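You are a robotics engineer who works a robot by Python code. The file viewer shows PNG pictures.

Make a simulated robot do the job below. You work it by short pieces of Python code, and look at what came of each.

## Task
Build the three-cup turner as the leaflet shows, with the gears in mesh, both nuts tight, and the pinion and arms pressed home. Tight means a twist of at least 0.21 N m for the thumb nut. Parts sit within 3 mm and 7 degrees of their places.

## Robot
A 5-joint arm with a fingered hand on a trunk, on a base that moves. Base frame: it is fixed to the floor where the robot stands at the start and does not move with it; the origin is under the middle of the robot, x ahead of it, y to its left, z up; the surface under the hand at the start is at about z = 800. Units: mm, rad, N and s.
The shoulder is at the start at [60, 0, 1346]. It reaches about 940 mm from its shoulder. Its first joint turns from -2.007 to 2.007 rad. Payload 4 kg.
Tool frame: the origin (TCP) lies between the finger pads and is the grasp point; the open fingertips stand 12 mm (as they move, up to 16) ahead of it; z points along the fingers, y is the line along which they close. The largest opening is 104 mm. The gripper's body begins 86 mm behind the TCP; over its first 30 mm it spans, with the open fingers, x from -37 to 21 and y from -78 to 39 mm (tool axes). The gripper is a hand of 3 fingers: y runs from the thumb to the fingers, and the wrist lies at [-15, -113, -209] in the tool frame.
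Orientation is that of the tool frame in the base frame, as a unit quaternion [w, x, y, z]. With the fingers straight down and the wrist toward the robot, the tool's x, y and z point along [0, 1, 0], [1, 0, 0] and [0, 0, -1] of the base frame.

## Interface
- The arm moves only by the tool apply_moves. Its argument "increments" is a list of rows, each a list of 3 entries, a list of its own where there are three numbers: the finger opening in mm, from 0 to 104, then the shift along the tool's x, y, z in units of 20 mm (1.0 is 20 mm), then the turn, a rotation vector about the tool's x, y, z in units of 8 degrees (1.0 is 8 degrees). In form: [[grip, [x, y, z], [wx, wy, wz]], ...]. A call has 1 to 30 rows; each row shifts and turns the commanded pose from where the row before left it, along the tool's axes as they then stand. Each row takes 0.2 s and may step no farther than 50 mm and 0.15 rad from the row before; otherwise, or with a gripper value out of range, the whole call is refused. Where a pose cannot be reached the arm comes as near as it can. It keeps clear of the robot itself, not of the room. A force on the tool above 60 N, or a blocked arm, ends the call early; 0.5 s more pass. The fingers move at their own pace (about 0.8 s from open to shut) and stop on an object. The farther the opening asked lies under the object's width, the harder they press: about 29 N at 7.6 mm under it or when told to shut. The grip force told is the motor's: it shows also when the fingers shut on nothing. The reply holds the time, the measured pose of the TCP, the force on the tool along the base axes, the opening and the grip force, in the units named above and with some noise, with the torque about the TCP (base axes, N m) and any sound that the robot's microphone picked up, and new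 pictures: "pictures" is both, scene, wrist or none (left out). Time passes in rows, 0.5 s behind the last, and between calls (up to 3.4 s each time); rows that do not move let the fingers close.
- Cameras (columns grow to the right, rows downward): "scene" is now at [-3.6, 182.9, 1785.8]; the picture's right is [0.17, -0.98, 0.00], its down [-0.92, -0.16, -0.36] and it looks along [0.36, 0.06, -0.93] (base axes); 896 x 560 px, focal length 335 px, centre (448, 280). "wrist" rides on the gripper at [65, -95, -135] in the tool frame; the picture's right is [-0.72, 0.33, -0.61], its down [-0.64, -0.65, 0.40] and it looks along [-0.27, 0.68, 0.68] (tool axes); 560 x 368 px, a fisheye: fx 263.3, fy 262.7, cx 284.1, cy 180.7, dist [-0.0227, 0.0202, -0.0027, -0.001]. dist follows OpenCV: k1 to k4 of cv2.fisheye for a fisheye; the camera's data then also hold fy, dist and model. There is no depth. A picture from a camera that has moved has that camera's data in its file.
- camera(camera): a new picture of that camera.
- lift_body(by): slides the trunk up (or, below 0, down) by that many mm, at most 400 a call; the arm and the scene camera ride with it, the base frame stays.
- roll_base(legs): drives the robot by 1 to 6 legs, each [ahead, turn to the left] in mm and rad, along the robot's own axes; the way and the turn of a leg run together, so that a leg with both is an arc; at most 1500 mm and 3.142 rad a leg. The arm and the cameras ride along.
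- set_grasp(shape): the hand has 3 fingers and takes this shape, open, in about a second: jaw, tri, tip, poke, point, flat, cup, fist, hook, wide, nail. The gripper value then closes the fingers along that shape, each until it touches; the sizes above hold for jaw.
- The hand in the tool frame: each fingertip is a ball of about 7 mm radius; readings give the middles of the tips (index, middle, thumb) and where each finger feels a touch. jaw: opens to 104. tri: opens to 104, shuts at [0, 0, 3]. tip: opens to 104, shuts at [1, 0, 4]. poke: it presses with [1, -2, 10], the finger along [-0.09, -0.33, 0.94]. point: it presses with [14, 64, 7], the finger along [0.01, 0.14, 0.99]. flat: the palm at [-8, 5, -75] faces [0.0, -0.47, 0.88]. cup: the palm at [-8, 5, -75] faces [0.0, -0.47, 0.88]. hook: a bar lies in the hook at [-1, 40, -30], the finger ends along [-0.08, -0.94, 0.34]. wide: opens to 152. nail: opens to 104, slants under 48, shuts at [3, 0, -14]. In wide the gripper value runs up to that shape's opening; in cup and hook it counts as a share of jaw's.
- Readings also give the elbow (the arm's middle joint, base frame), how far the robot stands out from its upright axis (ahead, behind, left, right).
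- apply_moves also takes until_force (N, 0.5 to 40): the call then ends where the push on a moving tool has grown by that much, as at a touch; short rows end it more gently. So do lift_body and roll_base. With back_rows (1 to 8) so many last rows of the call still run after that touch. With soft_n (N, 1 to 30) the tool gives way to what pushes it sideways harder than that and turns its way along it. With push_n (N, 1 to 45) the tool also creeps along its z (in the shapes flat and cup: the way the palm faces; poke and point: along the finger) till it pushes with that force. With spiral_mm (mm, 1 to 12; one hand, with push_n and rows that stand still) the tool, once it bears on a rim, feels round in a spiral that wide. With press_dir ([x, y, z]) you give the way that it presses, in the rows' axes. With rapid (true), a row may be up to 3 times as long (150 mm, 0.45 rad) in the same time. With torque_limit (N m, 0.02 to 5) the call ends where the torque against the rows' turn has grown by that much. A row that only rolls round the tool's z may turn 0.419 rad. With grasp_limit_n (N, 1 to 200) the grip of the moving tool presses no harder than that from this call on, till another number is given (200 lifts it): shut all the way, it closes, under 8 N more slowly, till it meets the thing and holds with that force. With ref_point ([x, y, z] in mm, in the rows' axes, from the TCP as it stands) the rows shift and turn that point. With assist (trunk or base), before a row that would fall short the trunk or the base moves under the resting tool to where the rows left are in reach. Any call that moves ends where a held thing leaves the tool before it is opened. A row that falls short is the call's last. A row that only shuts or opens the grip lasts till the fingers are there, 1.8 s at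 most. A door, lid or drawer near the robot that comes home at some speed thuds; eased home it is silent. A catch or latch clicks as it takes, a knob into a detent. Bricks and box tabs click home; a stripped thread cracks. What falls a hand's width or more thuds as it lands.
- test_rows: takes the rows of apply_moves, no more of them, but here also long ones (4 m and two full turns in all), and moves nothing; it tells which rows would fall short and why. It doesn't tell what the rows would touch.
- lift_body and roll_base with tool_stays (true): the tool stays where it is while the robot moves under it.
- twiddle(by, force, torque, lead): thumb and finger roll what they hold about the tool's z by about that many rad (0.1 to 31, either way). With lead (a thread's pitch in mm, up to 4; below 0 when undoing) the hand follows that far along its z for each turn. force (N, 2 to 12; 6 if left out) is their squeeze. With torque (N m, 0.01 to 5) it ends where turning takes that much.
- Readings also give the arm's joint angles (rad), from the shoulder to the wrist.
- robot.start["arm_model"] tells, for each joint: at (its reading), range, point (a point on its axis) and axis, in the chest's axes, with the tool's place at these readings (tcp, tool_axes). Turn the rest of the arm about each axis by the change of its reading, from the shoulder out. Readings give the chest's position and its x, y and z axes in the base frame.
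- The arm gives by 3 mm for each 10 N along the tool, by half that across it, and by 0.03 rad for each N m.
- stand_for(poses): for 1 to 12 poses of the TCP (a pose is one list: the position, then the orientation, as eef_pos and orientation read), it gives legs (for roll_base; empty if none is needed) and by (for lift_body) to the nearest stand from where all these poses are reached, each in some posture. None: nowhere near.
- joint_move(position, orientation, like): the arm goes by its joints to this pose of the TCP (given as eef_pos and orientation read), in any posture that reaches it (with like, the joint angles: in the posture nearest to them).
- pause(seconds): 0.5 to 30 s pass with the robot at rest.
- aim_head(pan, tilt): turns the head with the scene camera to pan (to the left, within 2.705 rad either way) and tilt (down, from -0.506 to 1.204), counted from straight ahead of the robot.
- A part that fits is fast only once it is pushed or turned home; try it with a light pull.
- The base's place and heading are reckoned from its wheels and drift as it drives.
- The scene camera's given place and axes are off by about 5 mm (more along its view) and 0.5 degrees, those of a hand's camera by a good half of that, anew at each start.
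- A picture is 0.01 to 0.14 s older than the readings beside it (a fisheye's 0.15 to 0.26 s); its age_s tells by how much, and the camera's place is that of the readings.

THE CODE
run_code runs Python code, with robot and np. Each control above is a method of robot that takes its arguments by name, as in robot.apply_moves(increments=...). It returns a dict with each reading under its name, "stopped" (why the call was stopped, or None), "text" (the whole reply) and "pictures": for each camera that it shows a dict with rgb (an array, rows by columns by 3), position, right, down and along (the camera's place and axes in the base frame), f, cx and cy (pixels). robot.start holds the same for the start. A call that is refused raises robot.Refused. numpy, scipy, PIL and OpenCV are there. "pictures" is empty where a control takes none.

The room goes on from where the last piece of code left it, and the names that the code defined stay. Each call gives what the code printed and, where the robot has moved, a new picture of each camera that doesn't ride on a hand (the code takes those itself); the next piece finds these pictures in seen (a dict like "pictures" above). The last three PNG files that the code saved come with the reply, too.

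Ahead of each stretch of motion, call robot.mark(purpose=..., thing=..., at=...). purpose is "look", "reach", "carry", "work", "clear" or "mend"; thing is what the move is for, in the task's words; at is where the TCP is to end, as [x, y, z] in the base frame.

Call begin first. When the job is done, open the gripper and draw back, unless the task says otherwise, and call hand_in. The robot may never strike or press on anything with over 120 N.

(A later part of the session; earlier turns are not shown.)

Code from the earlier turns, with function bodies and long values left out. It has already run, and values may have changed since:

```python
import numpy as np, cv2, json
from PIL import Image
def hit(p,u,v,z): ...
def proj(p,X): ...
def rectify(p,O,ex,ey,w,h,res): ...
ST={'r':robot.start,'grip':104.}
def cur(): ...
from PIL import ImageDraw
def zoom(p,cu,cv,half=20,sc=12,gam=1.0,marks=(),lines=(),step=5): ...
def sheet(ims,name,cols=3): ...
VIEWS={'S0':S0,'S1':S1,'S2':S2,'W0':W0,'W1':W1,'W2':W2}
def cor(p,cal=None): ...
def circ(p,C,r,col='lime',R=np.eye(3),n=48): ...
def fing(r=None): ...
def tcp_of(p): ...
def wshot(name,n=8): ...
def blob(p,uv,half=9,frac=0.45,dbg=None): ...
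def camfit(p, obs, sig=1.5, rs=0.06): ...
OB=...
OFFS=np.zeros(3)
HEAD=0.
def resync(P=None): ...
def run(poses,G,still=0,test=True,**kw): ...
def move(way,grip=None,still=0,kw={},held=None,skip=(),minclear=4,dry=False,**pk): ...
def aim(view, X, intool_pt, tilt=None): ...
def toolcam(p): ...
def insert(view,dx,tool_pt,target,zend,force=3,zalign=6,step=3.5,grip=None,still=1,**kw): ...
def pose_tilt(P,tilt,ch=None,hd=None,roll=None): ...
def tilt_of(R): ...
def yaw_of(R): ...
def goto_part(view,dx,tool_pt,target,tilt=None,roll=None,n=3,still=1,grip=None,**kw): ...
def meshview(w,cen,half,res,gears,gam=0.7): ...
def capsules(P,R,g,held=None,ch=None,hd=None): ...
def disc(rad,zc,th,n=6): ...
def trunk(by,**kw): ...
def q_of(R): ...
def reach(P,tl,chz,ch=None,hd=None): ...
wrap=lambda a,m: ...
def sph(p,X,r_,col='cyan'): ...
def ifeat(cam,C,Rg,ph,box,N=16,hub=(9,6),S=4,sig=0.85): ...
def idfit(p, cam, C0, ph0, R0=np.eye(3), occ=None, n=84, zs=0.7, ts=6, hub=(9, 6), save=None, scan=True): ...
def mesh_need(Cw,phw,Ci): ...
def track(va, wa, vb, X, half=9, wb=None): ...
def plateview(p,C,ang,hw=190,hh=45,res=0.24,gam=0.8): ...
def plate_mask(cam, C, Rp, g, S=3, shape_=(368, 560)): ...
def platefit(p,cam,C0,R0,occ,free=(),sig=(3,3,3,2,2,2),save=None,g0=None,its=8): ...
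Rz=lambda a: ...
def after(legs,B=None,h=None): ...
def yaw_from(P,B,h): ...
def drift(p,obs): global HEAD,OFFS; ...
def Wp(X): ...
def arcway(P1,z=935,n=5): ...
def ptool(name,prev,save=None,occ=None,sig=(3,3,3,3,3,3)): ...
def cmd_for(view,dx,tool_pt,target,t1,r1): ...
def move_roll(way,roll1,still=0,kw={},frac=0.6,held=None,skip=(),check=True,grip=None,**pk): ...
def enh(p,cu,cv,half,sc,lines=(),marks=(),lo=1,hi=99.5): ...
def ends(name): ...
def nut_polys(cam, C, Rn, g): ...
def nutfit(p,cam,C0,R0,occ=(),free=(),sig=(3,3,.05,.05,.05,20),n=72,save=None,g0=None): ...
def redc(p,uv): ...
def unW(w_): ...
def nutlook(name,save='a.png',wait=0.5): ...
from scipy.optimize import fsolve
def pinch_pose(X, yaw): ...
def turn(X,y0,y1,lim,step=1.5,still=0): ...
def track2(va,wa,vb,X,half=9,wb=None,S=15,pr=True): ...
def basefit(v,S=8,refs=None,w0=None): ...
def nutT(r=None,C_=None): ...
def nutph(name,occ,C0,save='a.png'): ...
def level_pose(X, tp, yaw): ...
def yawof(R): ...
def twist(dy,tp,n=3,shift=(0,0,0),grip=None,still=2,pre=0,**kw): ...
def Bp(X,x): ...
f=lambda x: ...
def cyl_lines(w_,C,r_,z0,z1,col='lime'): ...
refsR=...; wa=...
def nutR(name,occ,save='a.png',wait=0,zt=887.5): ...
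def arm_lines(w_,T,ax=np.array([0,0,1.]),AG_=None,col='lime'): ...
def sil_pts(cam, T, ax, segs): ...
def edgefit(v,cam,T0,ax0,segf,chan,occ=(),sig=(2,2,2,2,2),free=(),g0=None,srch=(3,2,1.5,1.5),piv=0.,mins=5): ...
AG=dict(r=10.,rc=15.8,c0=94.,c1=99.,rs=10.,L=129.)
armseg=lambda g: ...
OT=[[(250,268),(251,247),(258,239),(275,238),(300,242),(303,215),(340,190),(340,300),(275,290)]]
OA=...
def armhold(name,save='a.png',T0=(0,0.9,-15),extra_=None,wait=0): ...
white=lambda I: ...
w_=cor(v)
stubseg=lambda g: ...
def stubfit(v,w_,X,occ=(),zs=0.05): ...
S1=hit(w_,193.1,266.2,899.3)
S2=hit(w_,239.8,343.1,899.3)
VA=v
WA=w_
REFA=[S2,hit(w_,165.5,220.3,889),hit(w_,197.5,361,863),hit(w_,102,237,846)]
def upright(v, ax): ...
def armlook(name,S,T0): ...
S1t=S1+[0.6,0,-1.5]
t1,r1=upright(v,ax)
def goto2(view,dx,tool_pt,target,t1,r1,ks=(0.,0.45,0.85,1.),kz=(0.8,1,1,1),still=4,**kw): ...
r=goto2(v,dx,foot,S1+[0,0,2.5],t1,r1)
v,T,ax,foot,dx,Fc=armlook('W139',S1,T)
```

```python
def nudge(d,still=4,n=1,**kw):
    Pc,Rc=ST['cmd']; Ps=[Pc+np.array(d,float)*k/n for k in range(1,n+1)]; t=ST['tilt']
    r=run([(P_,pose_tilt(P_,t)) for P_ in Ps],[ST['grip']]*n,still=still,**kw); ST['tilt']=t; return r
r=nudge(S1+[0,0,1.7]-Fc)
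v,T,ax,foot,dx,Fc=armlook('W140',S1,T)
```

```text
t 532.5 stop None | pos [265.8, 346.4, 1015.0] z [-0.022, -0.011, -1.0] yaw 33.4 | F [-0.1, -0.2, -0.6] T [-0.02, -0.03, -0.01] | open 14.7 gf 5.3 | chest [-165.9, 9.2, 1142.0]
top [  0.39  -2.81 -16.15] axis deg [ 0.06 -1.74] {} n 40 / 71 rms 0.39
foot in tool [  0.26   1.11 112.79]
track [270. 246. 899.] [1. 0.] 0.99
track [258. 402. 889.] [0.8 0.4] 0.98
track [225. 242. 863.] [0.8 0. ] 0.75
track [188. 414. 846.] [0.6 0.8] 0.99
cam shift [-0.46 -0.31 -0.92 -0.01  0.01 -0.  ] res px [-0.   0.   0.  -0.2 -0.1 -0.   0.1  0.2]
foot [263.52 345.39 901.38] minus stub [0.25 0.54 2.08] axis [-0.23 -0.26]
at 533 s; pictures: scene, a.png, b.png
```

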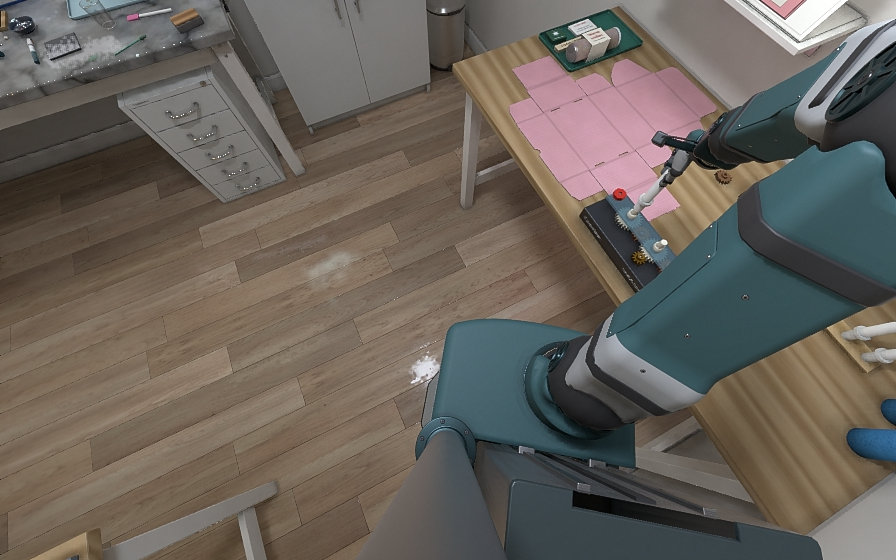

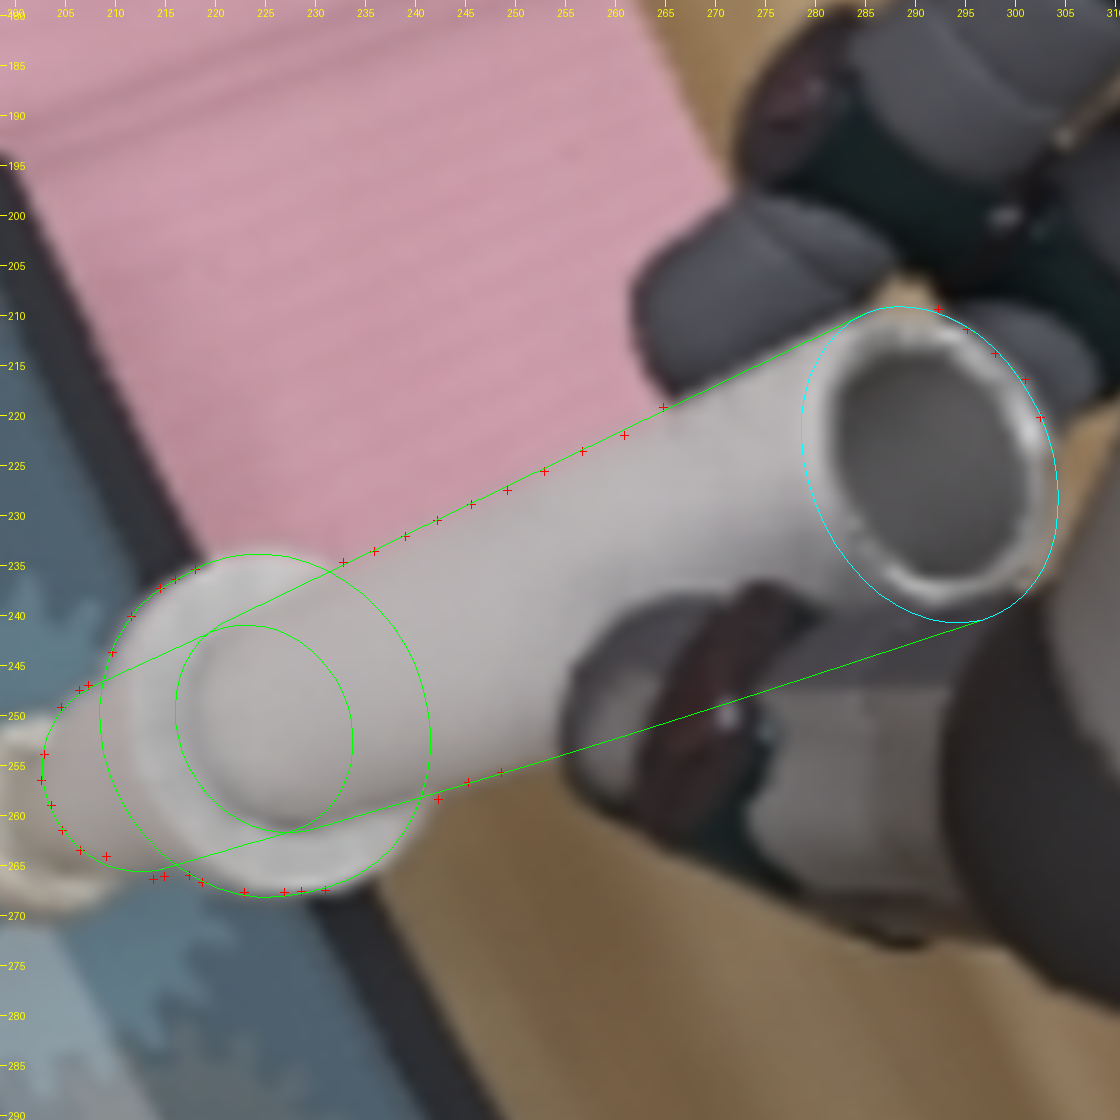

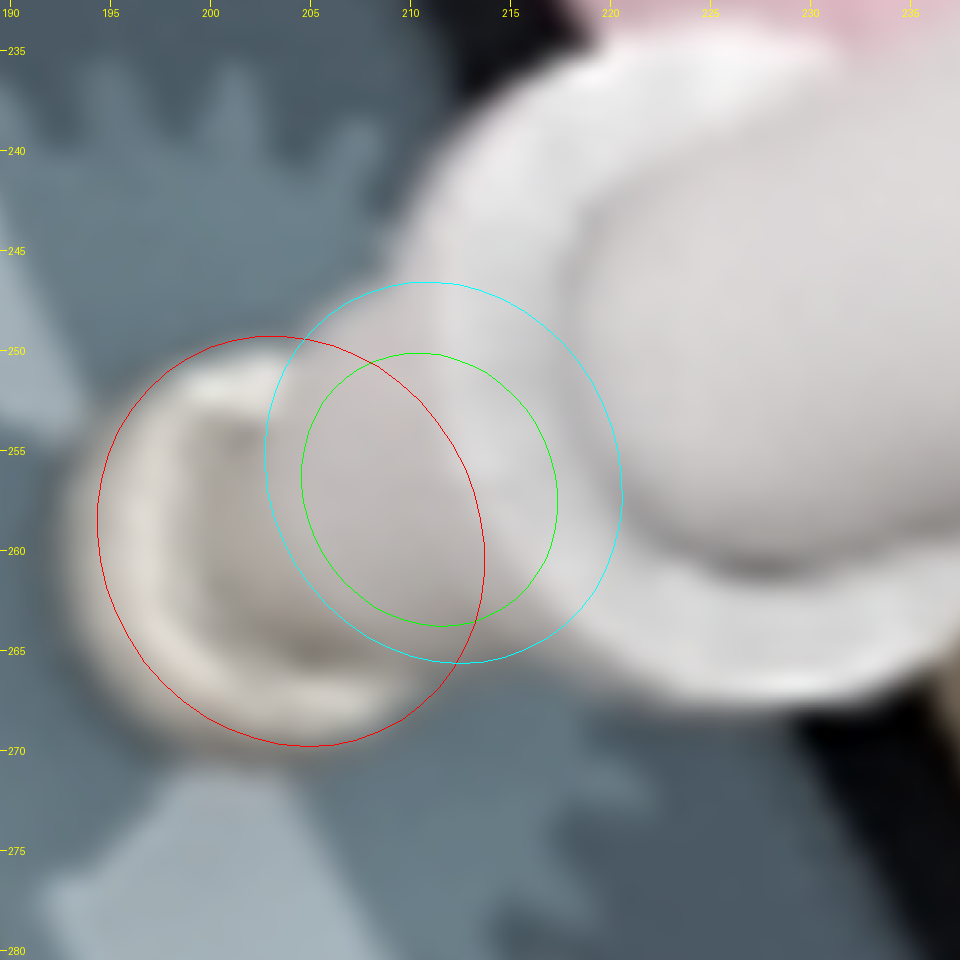

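```python
robot.mark(purpose='carry',thing='first white arm',at=[264.,345.,993.])
Pc,Rc=ST['cmd']; t=ST['tilt']; d=np.array([-0.35,-0.95,0])
Ps=[Pc+d+[0,0,-z] for z in (0.3,0.6,2,3.5,5.5,8,11,14,17,20,23,25)]
r=run([(P_,pose_tilt(P_,t)) for P_ in Ps],[0]*len(Ps),still=3,until_force=3); ST['tilt']=t; fing()
v,T,ax,foot,dx,Fc=armlook('W141',S1,(0,-1.5,-15.5))
```

```text
t 535.3 stop stopped in row 12: the force on the tool changed by as much as was asked; the commanded pose now lies on the row's line, as far along as the tool got | pos [263.2, 344.2, 997.7] z [-0.02, -0.012, -1.0] yaw 33.4 | F [0.5, -0.3, 0.6] T [0.04, -0.02, -0.01] | open 14.4 gf 6.3 | chest [-166.0, 9.2, 1141.9]
   >> heard: snap
   >> stopped in row 12: the force on the tool changed by as much as was asked; the commanded pose now lies on the row's line, as far along as the tool got
tips [[8.1, 11.5, 4.1], [-9.3, 11.2, 3.2], [-0.6, -16.8, 2.8]] touch [[6.3, 7.4, 4.2], [-5.8, 7.6, 3.5], [-0.3, -11.4, 2.0]] meanF None
top [ -1.02  -1.3  -14.86] axis deg [-2.07  0.66] {} n 36 / 71 rms 0.48
foot in tool [  3.64  -2.78 114.04]
track [270. 246. 899.] [ 0.2 -1.2] 0.99
track [258. 402. 889.] [0. 0.] 0.94
track [225. 242. 863.] [-0.4 -1.2] 0.78
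track [188. 414. 846.] [-1.   0.4] 0.99
cam shift [ 0.92  0.32 -2.18 -0.   -0.03 -0.01] res px [-0.1  0.1 -0.1 -0.1 -0.  -0.   0.3  0.1]
foot [257.6  344.69 881.53] minus stub [ -5.67  -0.16 -17.77] axis [ 2.87 -0.69]
at 535 s; pictures: scene, a.png, b.png
```

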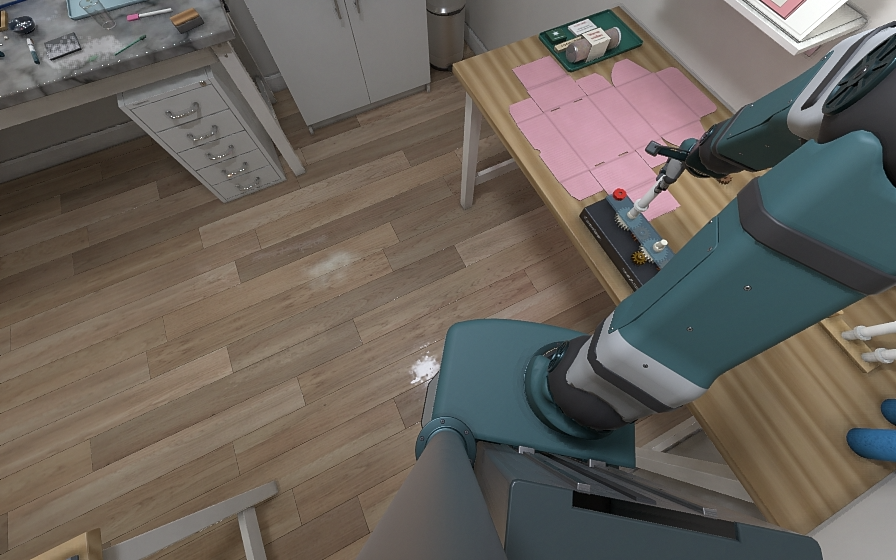

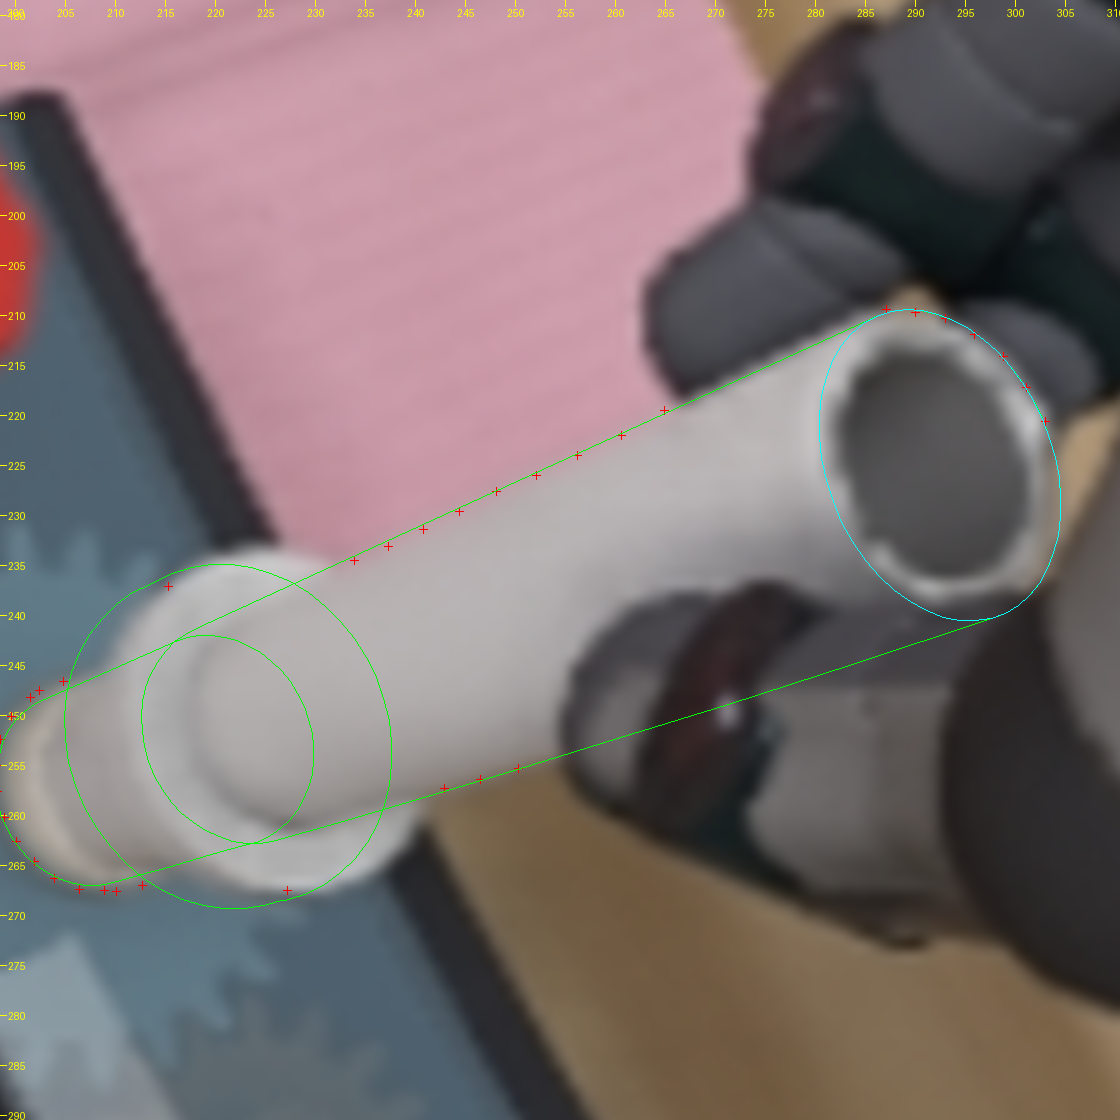

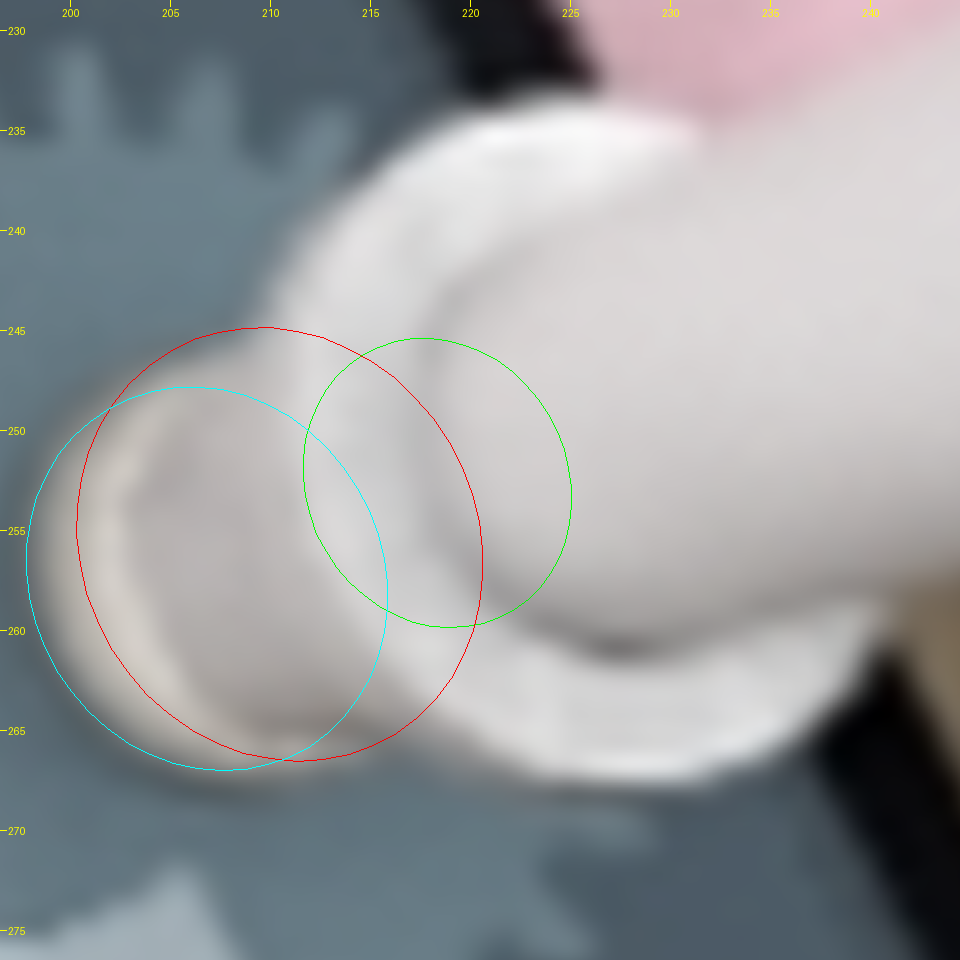

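```python
robot.mark(purpose='work',thing='first white arm',at=[264.,345.,993.])
def zmove(zs,**kw):
    Pc,Rc=ST['cmd']; r=run([(Pc+[0,0,z],Rc) for z in zs],[0]*len(zs),**kw); fing(); return r
z0=ST['r']['eef_pos'][2]
r=zmove([0,0,-1.5,-3,-4.5,-6,-7.5,-9],until_force=12,grasp_limit_n=13,still=2)
v=wshot('W142'); o=[track2(VA,WA,v,X,h_,S=5,pr=False) for X,h_ in zip(REFA,(8,14,14,8))]; w2,dx=camfit(v,o,sig=1.5,rs=0.1); print('TCP',v['P']+dx[:3])
sheet([enh(VIEWS[n],250,240,56,7) for n in('W141','W142')],'a.png',2)
```

```text
t 537.5 stop stopped in row 8: the force on the tool changed by as much as was asked; the commanded pose now lies on the row's line, as far along as the tool got | pos [263.5, 345.4, 995.6] z [-0.015, -0.006, -1.0] yaw 33.4 | F [-1.0, 0.1, 4.3] T [0.05, -0.04, -0.04] | open 11.8 gf 13.1 | chest [-167.6, 10.7, 1142.0]
   >> stopped in row 8: the force on the tool changed by as much as was asked; the commanded pose now lies on the row's line, as far along as the tool got
tips [[8.1, 11.5, 4.1], [-9.3, 11.2, 3.2], [0.1, -16.3, 2.4]] touch [[5.6, 7.2, 3.9], [-5.9, 6.8, 3.3], [-0.5, -11.0, 2.5]] meanF None
cam shift [ 1.5  -0.16 -0.83 -0.   -0.04 -0.02] res px [-0.   0.1 -0.  -0.2 -0.1 -0.1  0.2  0.2]
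TCP [265.07 345.29 994.84]
at 537 s; pictures: scene, a.png
```

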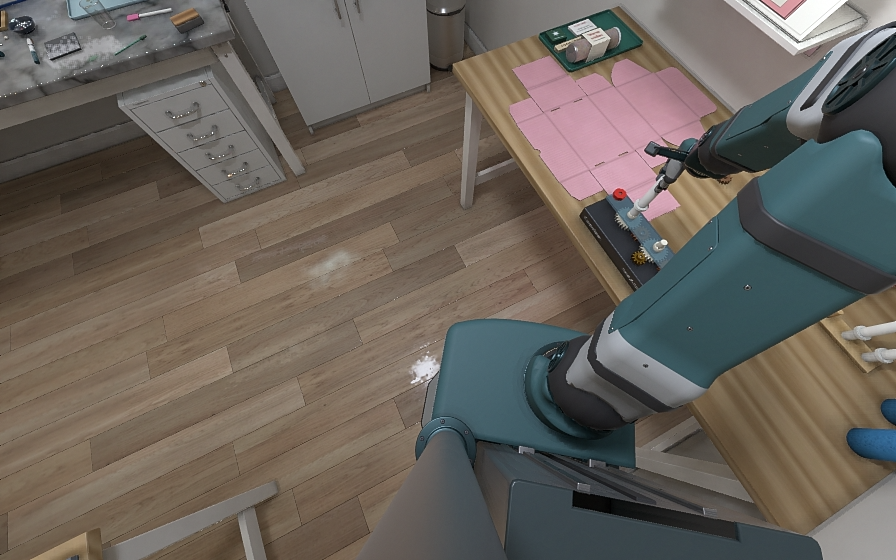

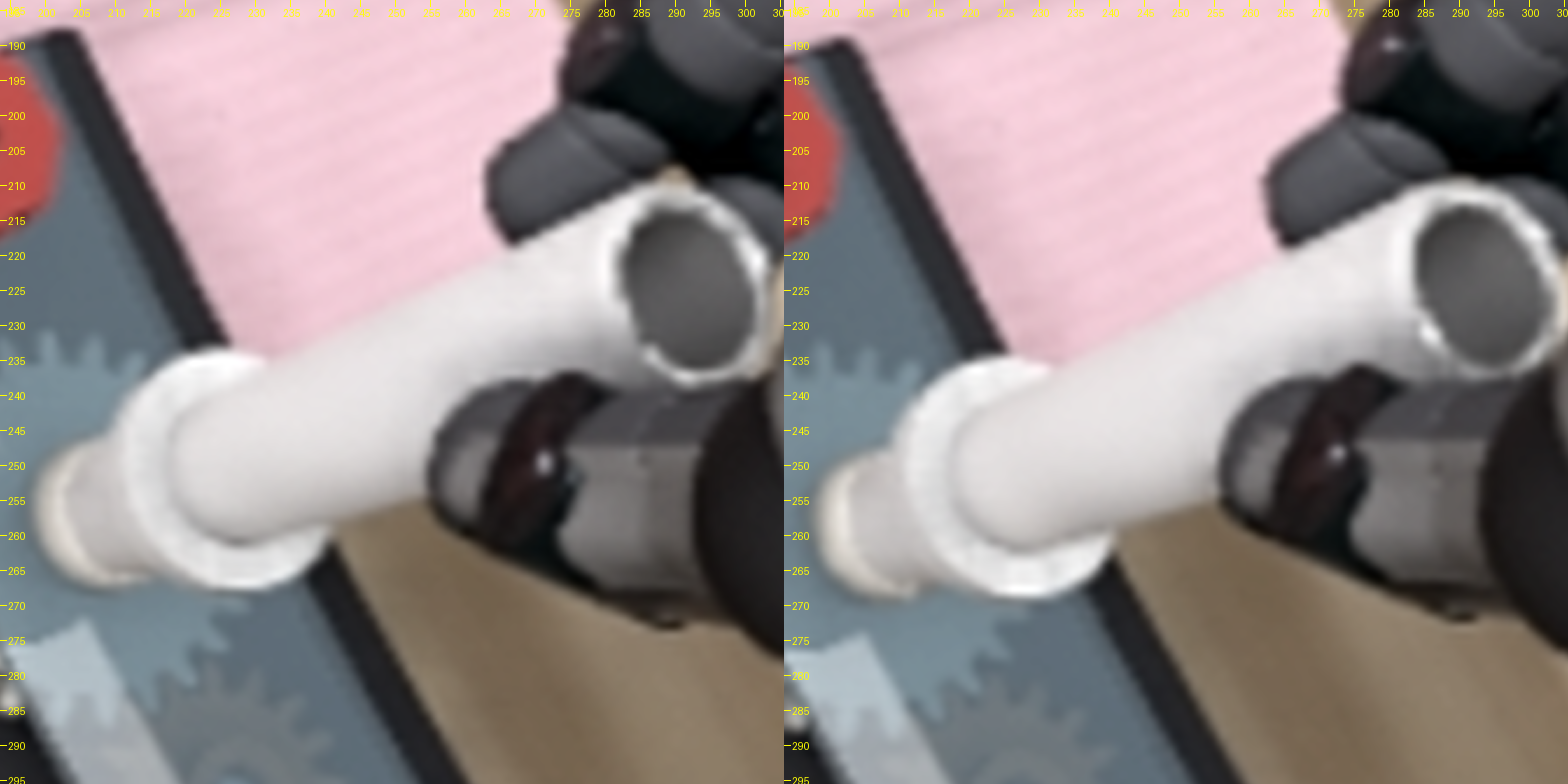

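```python
v_=VIEWS['W131']; o=[track2(VIEWS['W122'],wa,v_,X,h_,S=8,pr=False) for X,h_ in zip(refsR[:4],(7,7,8,8))]; w3,dx3=camfit(v_,o,sig=2,rs=0.15)
ims=[]
for X in refsR[:2]:
    u=proj(w3,X-[0,0,14]); L=[circ(w3,X,7)]+[circ(w3,X-[0,0,z],7,c) for z,c in((17,'cyan'),(20,'red'))]+[circ(w3,X-[0,0,z],11,c) for z,c in((17,'cyan'),(20,'red'))]
    ims.append(enh(v_,u[0],u[1],28,14,lines=L)); ims.append(enh(v_,u[0],u[1],28,14,lo=40))
sheet(ims,'a.png',2)
```

```text
cam shift [ 0.1   1.1   0.35 -0.12  0.04  0.2 ] res px [ 0.  -0.3  0.  -0.1 -0.1  0.2 -0.   0.2]
at 537 s; pictures: a.png
```

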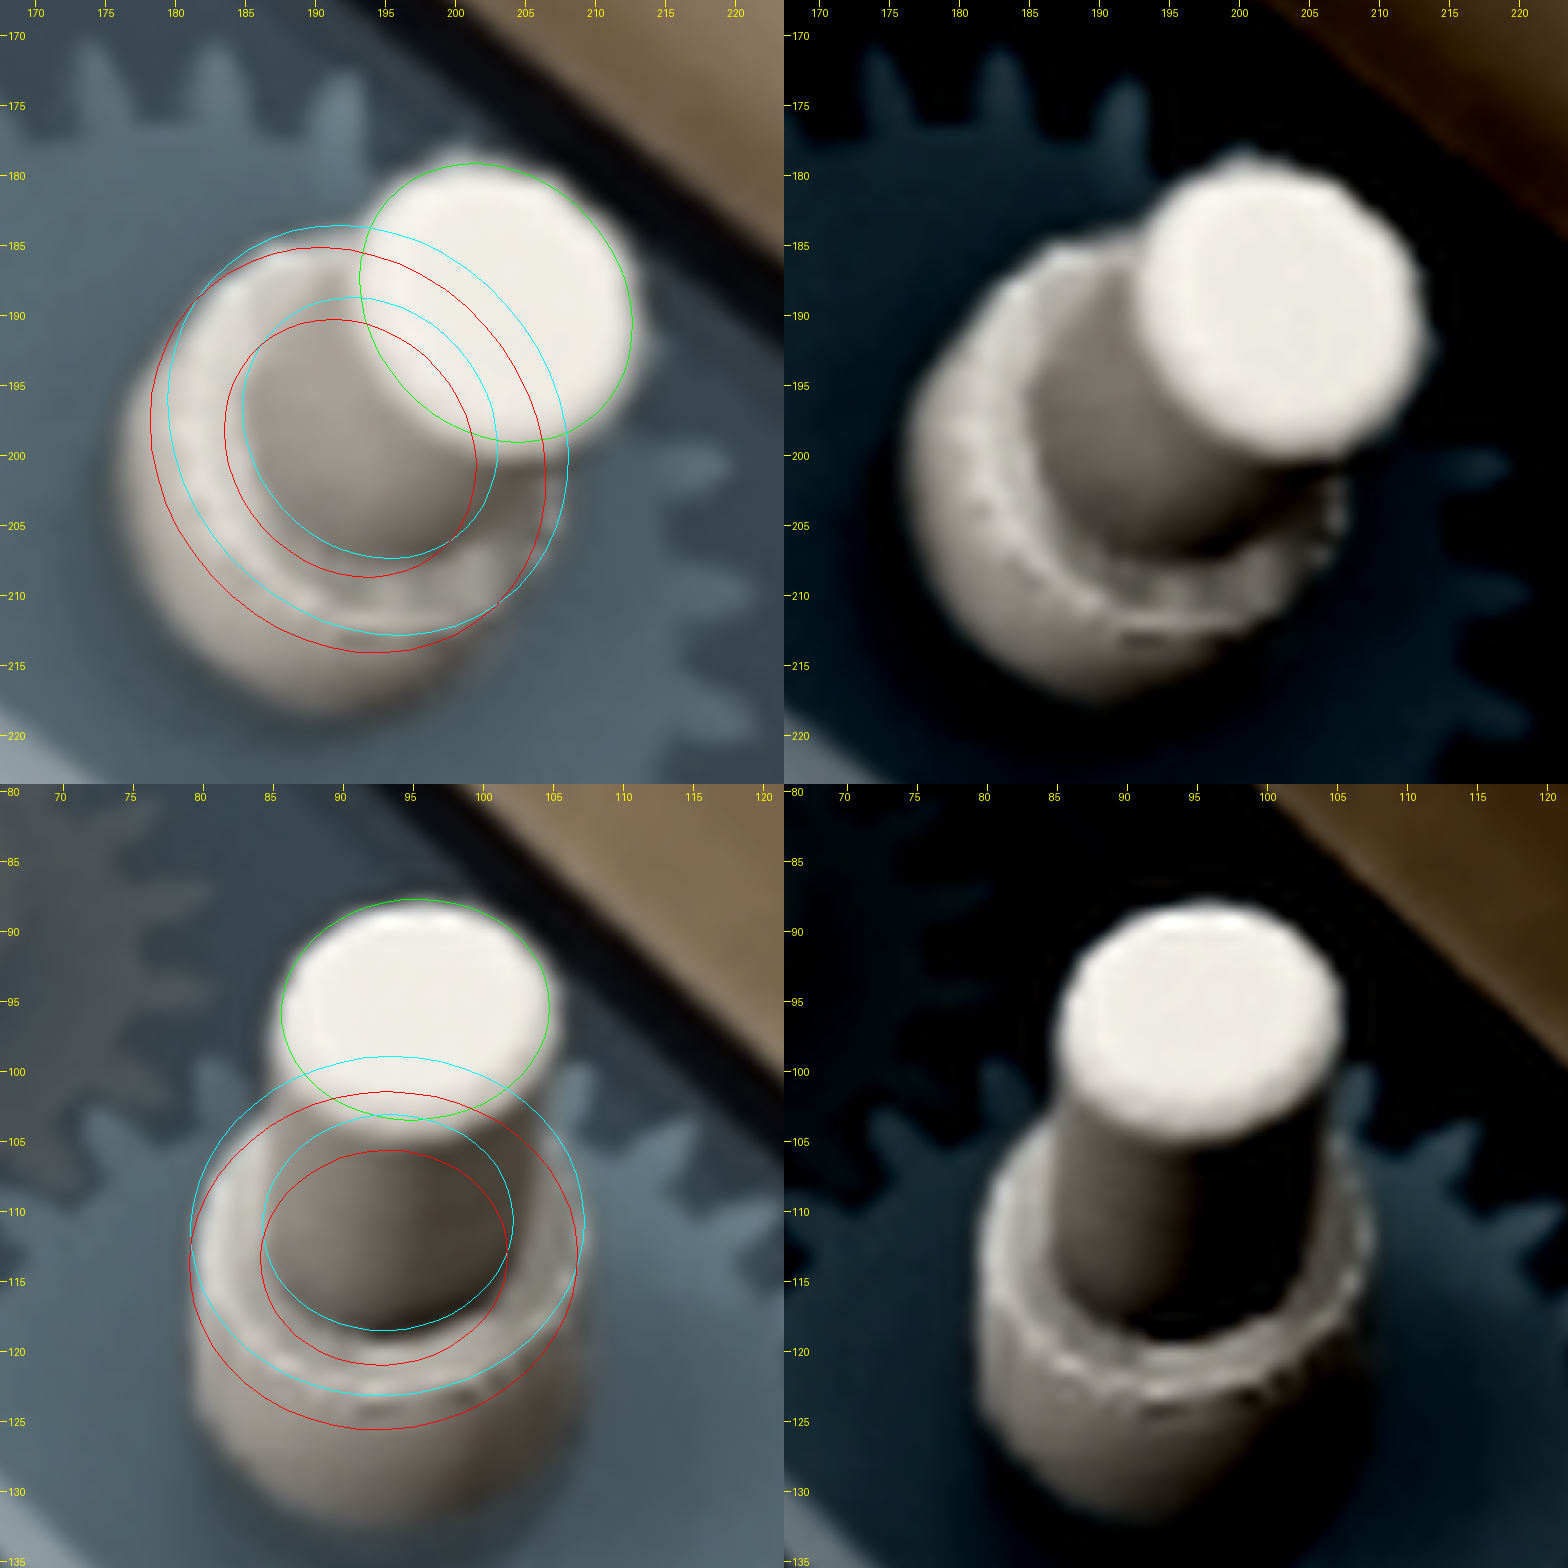

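```python
r=zmove([1.2,2.4,3.6],still=3)
v=wshot('W143'); o=[track2(VA,WA,v,X,h_,S=5,pr=False) for X,h_ in zip(REFA,(8,14,14,8))]; w2,dx=camfit(v,o,sig=1.5,rs=0.1); print('TCP',v['P']+dx[:3])
sheet([enh(VIEWS[n],250,240,56,7) for n in('W142','W143')],'a.png',2)
```

```text
t 538.7 stop None | pos [263.7, 344.4, 998.1] z [-0.025, -0.012, -1.0] yaw 33.3 | F [0.6, 0.0, -0.4] T [0.06, -0.03, 0.03] | open 11.7 gf 12.8 | chest [-167.4, 10.9, 1142.1]
tips [[8.1, 11.5, 4.1], [-9.3, 11.2, 3.2], [0.1, -16.3, 2.4]] touch [[5.4, 6.3, 4.3], [-5.7, 6.9, 5.0], [0.0, -10.8, 3.0]] meanF [0.32, -0.15, -0.6]
cam shift [ 0.46 -0.08 -1.11 -0.01 -0.02 -0.01] res px [ 0.   0.1 -0.1 -0.1 -0.1 -0.1  0.2  0.1]
TCP [264.06 344.38 997.08]
at 539 s; pictures: scene, a.png
```

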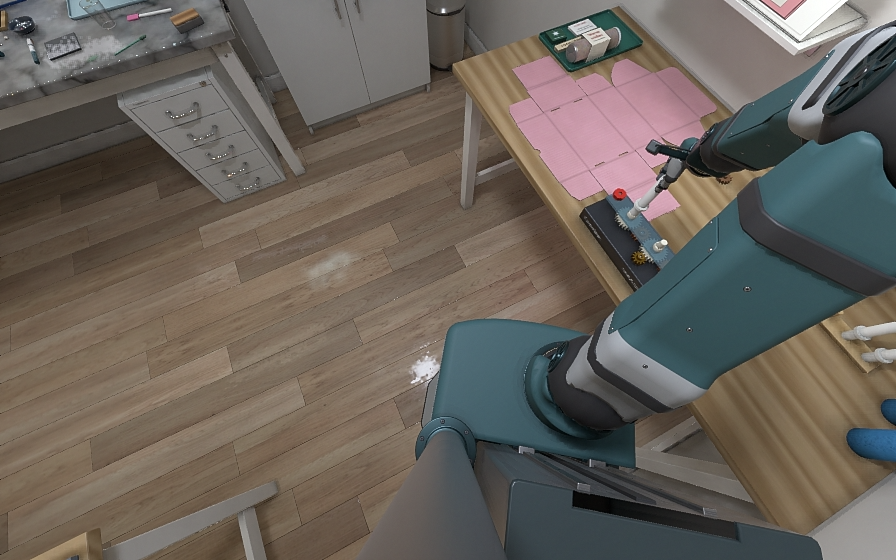

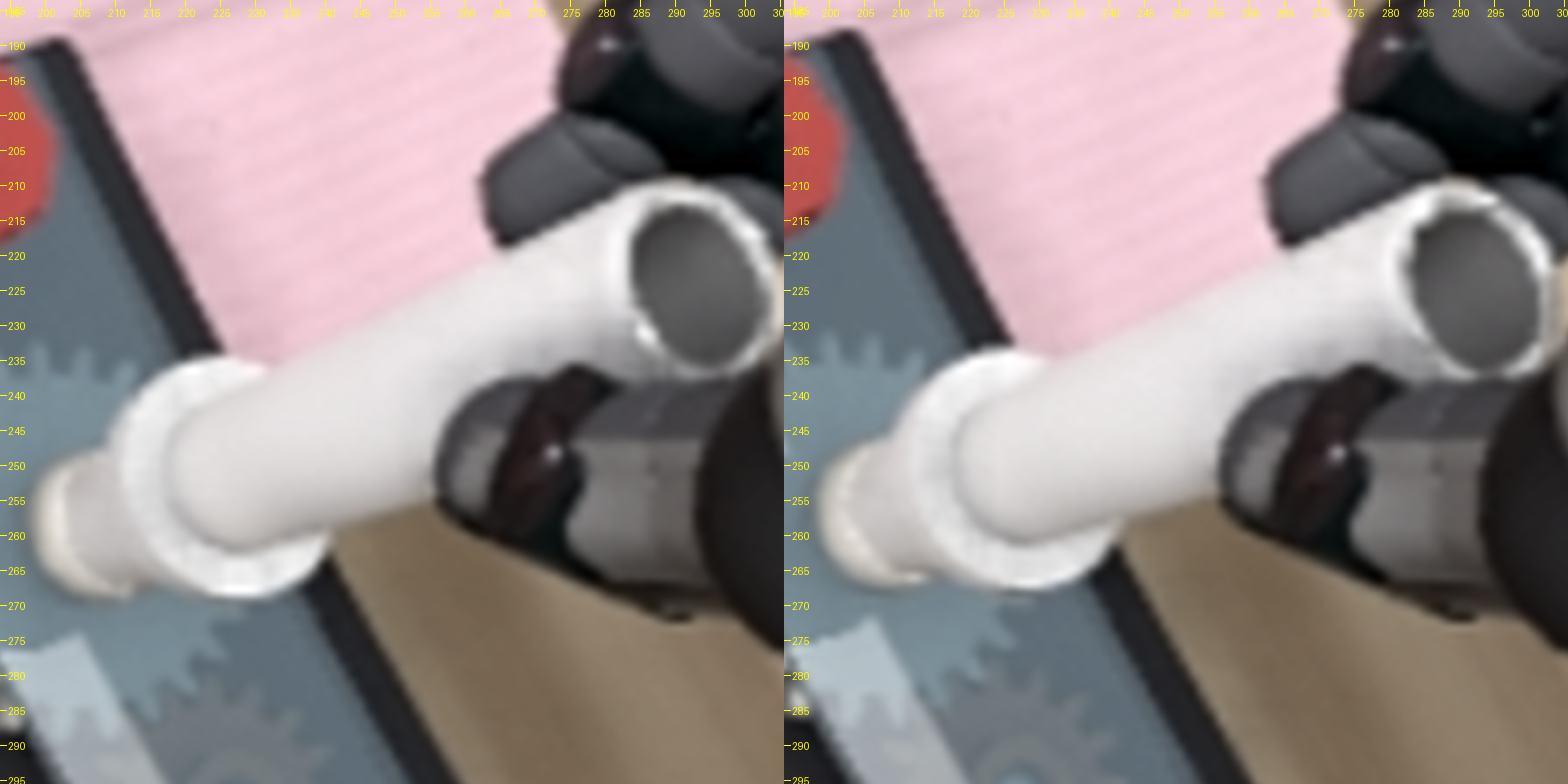

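```python
r=zmove([1.25,2.5],still=5)
v=wshot('W144'); o=[track2(VA,WA,v,X,h_,S=5,pr=False) for X,h_ in zip(REFA,(8,14,14,8))]; w2,dx=camfit(v,o,sig=1.5,rs=0.1); print('TCP',v['P']+dx[:3])
def topview(name,X,half,res=0.12,lo=1,hi=99.5):
    v=VIEWS[name]; o=[track2(VA,WA,v,X_,h_,S=5,pr=False) for X_,h_ in zip(REFA,(8,14,14,8))]; w2,dx=camfit(v,o,sig=1.5,rs=0.1)
    I=rectify({**w2,'rgb':v['rgb']},(X[0]+half,X[1]+half,X[2]),(0,-1,0),(-1,0,0),2*half,2*half,res); im=Image.fromarray(I); d=ImageDraw.Draw(im); c=half/res
    for r_ in(11,33): d.ellipse([c-r_/res,c-r_/res,c+r_/res,c+r_/res],outline='lime')
    return im
sheet([topview(n,[S1[0],S1[1]-0.5,860],42,0.11) for n in('W142','W144')],'a.png',2)
```

```text
t 540.2 stop None | pos [266.3, 344.8, 1001.6] z [-0.025, -0.012, -1.0] yaw 33.3 | F [0.1, 0.1, -0.4] T [0.02, -0.01, -0.01] | open 11.7 gf 12.9 | chest [-167.4, 10.9, 1142.1]
tips [[8.1, 11.5, 4.1], [-9.3, 11.2, 3.2], [0.1, -16.3, 2.4]] touch [[5.6, 7.0, 3.8], [-5.9, 7.1, 3.8], [-0.2, -10.6, 3.4]] meanF [0.11, 0.19, -0.31]
cam shift [-1.34  0.1  -1.12 -0.01  0.01 -0.01] res px [ 0.   0.1 -0.1 -0.2 -0.1 -0.1  0.2  0.1]
TCP [ 264.77  344.88 1000.49]
cam shift [ 1.5  -0.16 -0.83 -0.   -0.04 -0.02] res px [-0.   0.1 -0.  -0.2 -0.1 -0.1  0.2  0.2]
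cam shift [-1.34  0.1  -1.12 -0.01  0.01 -0.01] res px [ 0.   0.1 -0.1 -0.2 -0.1 -0.1  0.2  0.1]
at 540 s; pictures: scene, a.png
```

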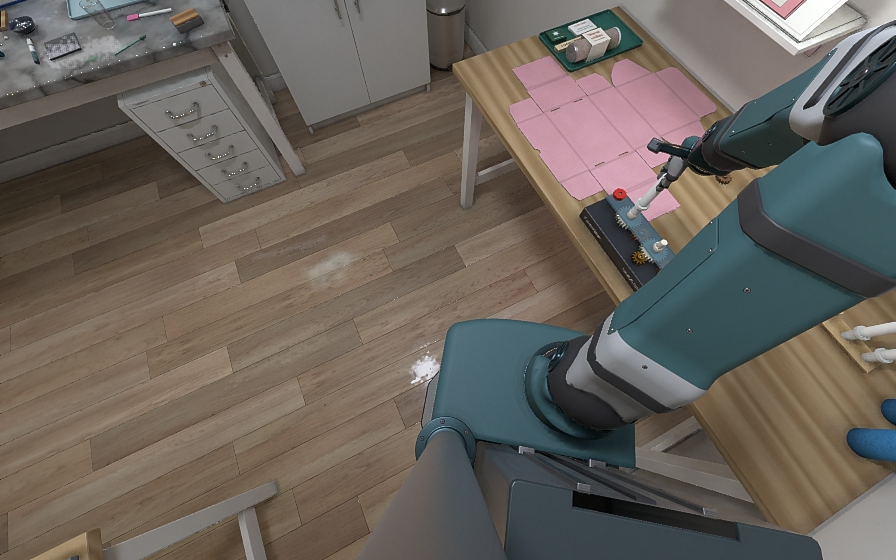

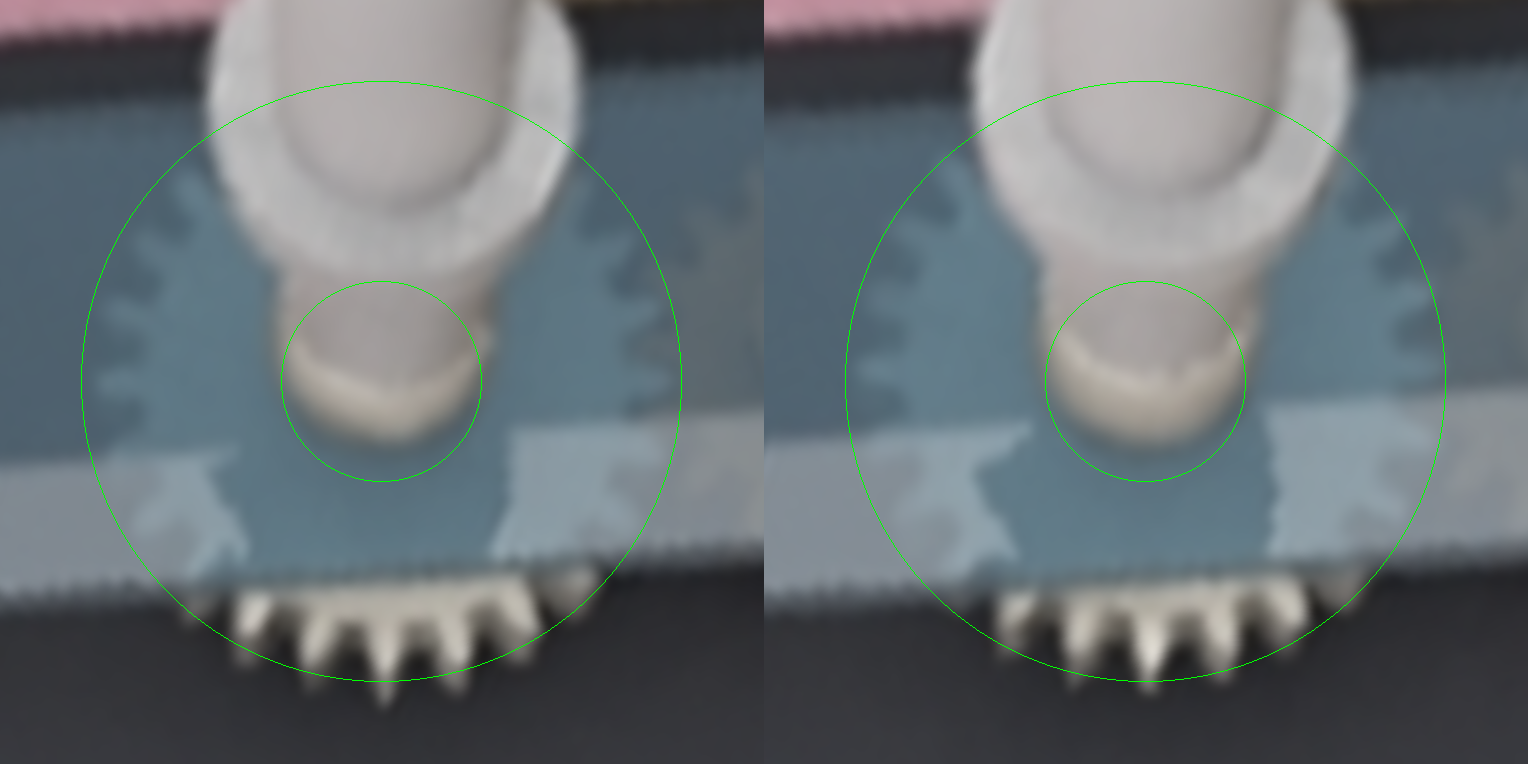

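```python
r=zmove([-2,-4,-5.5,-6.5],until_force=3,still=0)
if r['eef_pos'][2]<998.5:
    robot.mark(purpose='clear',thing='first white arm',at=[264.,345.,1035.])
    Pc,Rc=ST['cmd']; r=run([(Pc,Rc)]*3,[22,34,42]); fing()
    OB['armP1']=('c',tuple(Rz(-np.degrees(HEAD))@(S1-OFFS))[:2],11,880,1012)
    A2=Wp((589.07,-106.23,941.5))+[-0.5,-1,0]
    robot.mark(purpose='reach',thing='second white arm',at=[float(A2[0]),float(A2[1]),926.])
    Pc,Rc=ST['cmd']
    r=move_roll([(Pc[0],Pc[1],1050,0),(420,200,1035,0),(A2[0]-30,A2[1]+25,980,0),(A2[0]-1,A2[1],968,0)],0.,grip=44,still=4,skip=('armP1',),rad=25,vmax=46)
    if not r['stopped']:
        v=wshot('W145'); w_=cor(v)
        T,ax,g,E=edgefit(v,w_,A2,[0,0,1.],armseg,white,OT,sig=(2,2,.7,.5,.5),g0=AG)
        u=proj(w_,T); zoom(v,u[0]-28,u[1]+10,45,12,1.0,lines=arm_lines(w_,T,ax,g),marks=[(*e,'red') for e in E]).save('a.png')
```

```text
t 541.4 stop None | pos [263.5, 343.0, 997.4] z [-0.022, -0.011, -1.0] yaw 33.4 | F [-0.2, 0.5, 2.1] T [0.01, 0.0, -0.01] | open 12.4 gf 13.2 | chest [-167.4, 10.8, 1142.1]
tips [[7.7, 9.7, 3.9], [-9.3, 11.2, 3.2], [0.1, -16.3, 2.4]] touch [[6.3, 7.3, 4.2], [-5.6, 6.9, 4.5], [0.2, -11.3, 2.7]] meanF None
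t 543.1 stop None | pos [264.5, 343.8, 995.2] z [-0.025, -0.012, -1.0] yaw 33.3 | F [-0.6, 0.2, -0.9] T [0.0, -0.04, 0.01] | open 41.7 gf 0.0 | chest [-167.4, 10.8, 1142.1]
tips [[8.7, 27.7, 4.1], [-8.8, 27.5, 2.2], [-1.0, -29.2, 3.3]] touch None meanF [-0.08, 0.06, 0.3]
clear: [('arm2', (20, 'mid', [580.0, -89.0, 972.0])), ('arm3', (32, 'mid', [590.0, -97.0, 968.0])), ('shelf', (49, 'palm', [590.0, -97.0, 968.0])), ('leaflet', (81, 'palm', [590.0, -97.0, 968.0]))]
t 547.4 stop None | pos [590.6, -100.4, 964.6] z [-0.01, -0.0, -1.0] yaw -13.4 | F [-0.4, 0.0, -0.5] T [-0.02, 0.01, 0.02] | open 43.7 gf 0.0 | chest [-167.2, 10.7, 1142.1]
top [589.79 -96.6  941.46] axis deg [-0.46  0.46] {} n 57 / 71 rms 0.28
at 547 s; pictures: scene, a.png
```

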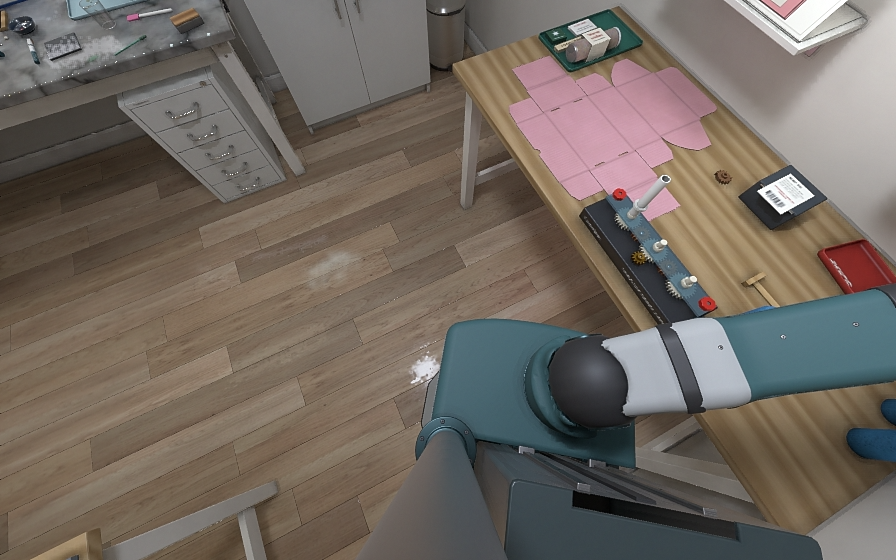

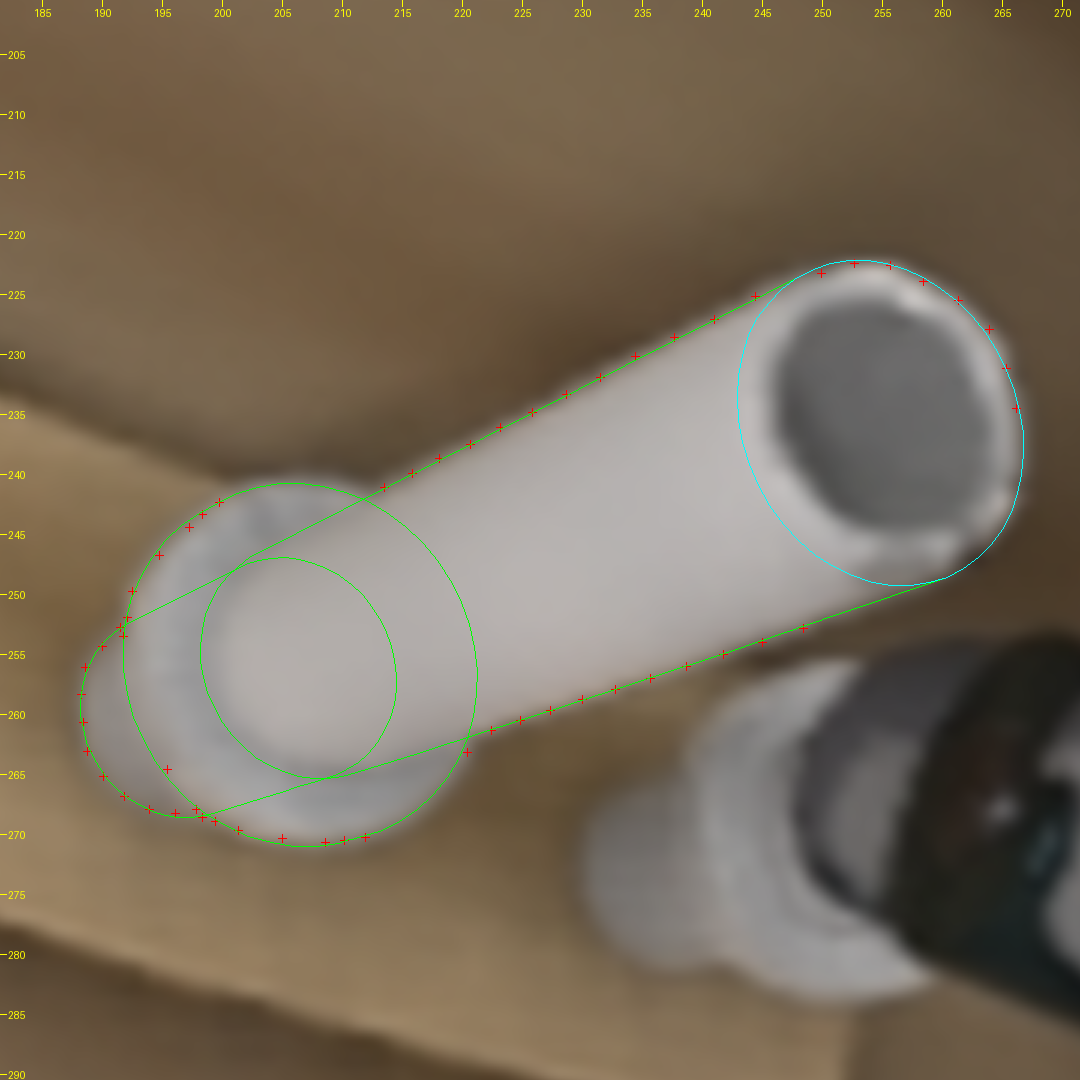

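```python
resync(); ST['tilt']=float(tilt_of(cur()[1])); print(ST['tilt']); A2v=T.copy(); GP=np.array([-0.2,0.,0.])
Tc=aim(v,[T[0],T[1],926.],GP,tilt=0); print(Tc)
r=move([(Tc[0],Tc[1],948,0),(*Tc,0)],grip=34,still=3,skip=('arm2',),vmax=16,acc=6)
def armstand(name,X):
    v=wshot(name); w_=cor(v); fing()
    T,ax,g,E=edgefit(v,w_,X,[0,0,1.],armseg,white,[OA[0]],sig=(2,2,2,.5,.5),g0=AG)
    c=v['R'].T@(T-ax*19-v['P']); print('top in tool',v['R'].T@(T-v['P']),'axis at tips',c)
    zoom(v,255,235,56,10,1.0,lines=arm_lines(w_,T,ax,g),marks=[(*e,'red') for e in E]).save('a.png'); return v,c
if not r['stopped']: v,c=armstand('W146',A2v)
```

```text
-0.5534293690050475
[589.84 -96.42 925.99]
clear: [('arm3', (23, 'mid', [590.0, -97.0, 947.0])), ('shelf', (50, 'palm', [591.0, -100.0, 963.0])), ('leaflet', (82, 'palm', [591.0, -100.0, 963.0])), ('rack', (103, 'idx', [590.0, -96.0, 926.0]))]
t 549.1 stop None | pos [590.3, -94.5, 926.5] z [-0.002, -0.001, -1.0] yaw -13.3 | F [-0.4, -0.2, 0.2] T [0.02, -0.04, -0.01] | open 35.4 gf 0.0 | chest [-167.2, 10.7, 1142.1]
tips [[8.1, 23.1, 4.0], [-8.8, 24.3, 4.4], [0.0, -24.3, 3.0]] touch None meanF [-0.24, -0.37, -0.01]
top [590.83 -96.19 940.32] axis deg [-0.28  0.35] {} n 48 / 71 rms 0.31
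top in tool [ -1.48   0.9  -13.81] axis at tips [-1.56  1.05  5.19]
at 549 s; pictures: scene, a.png
```

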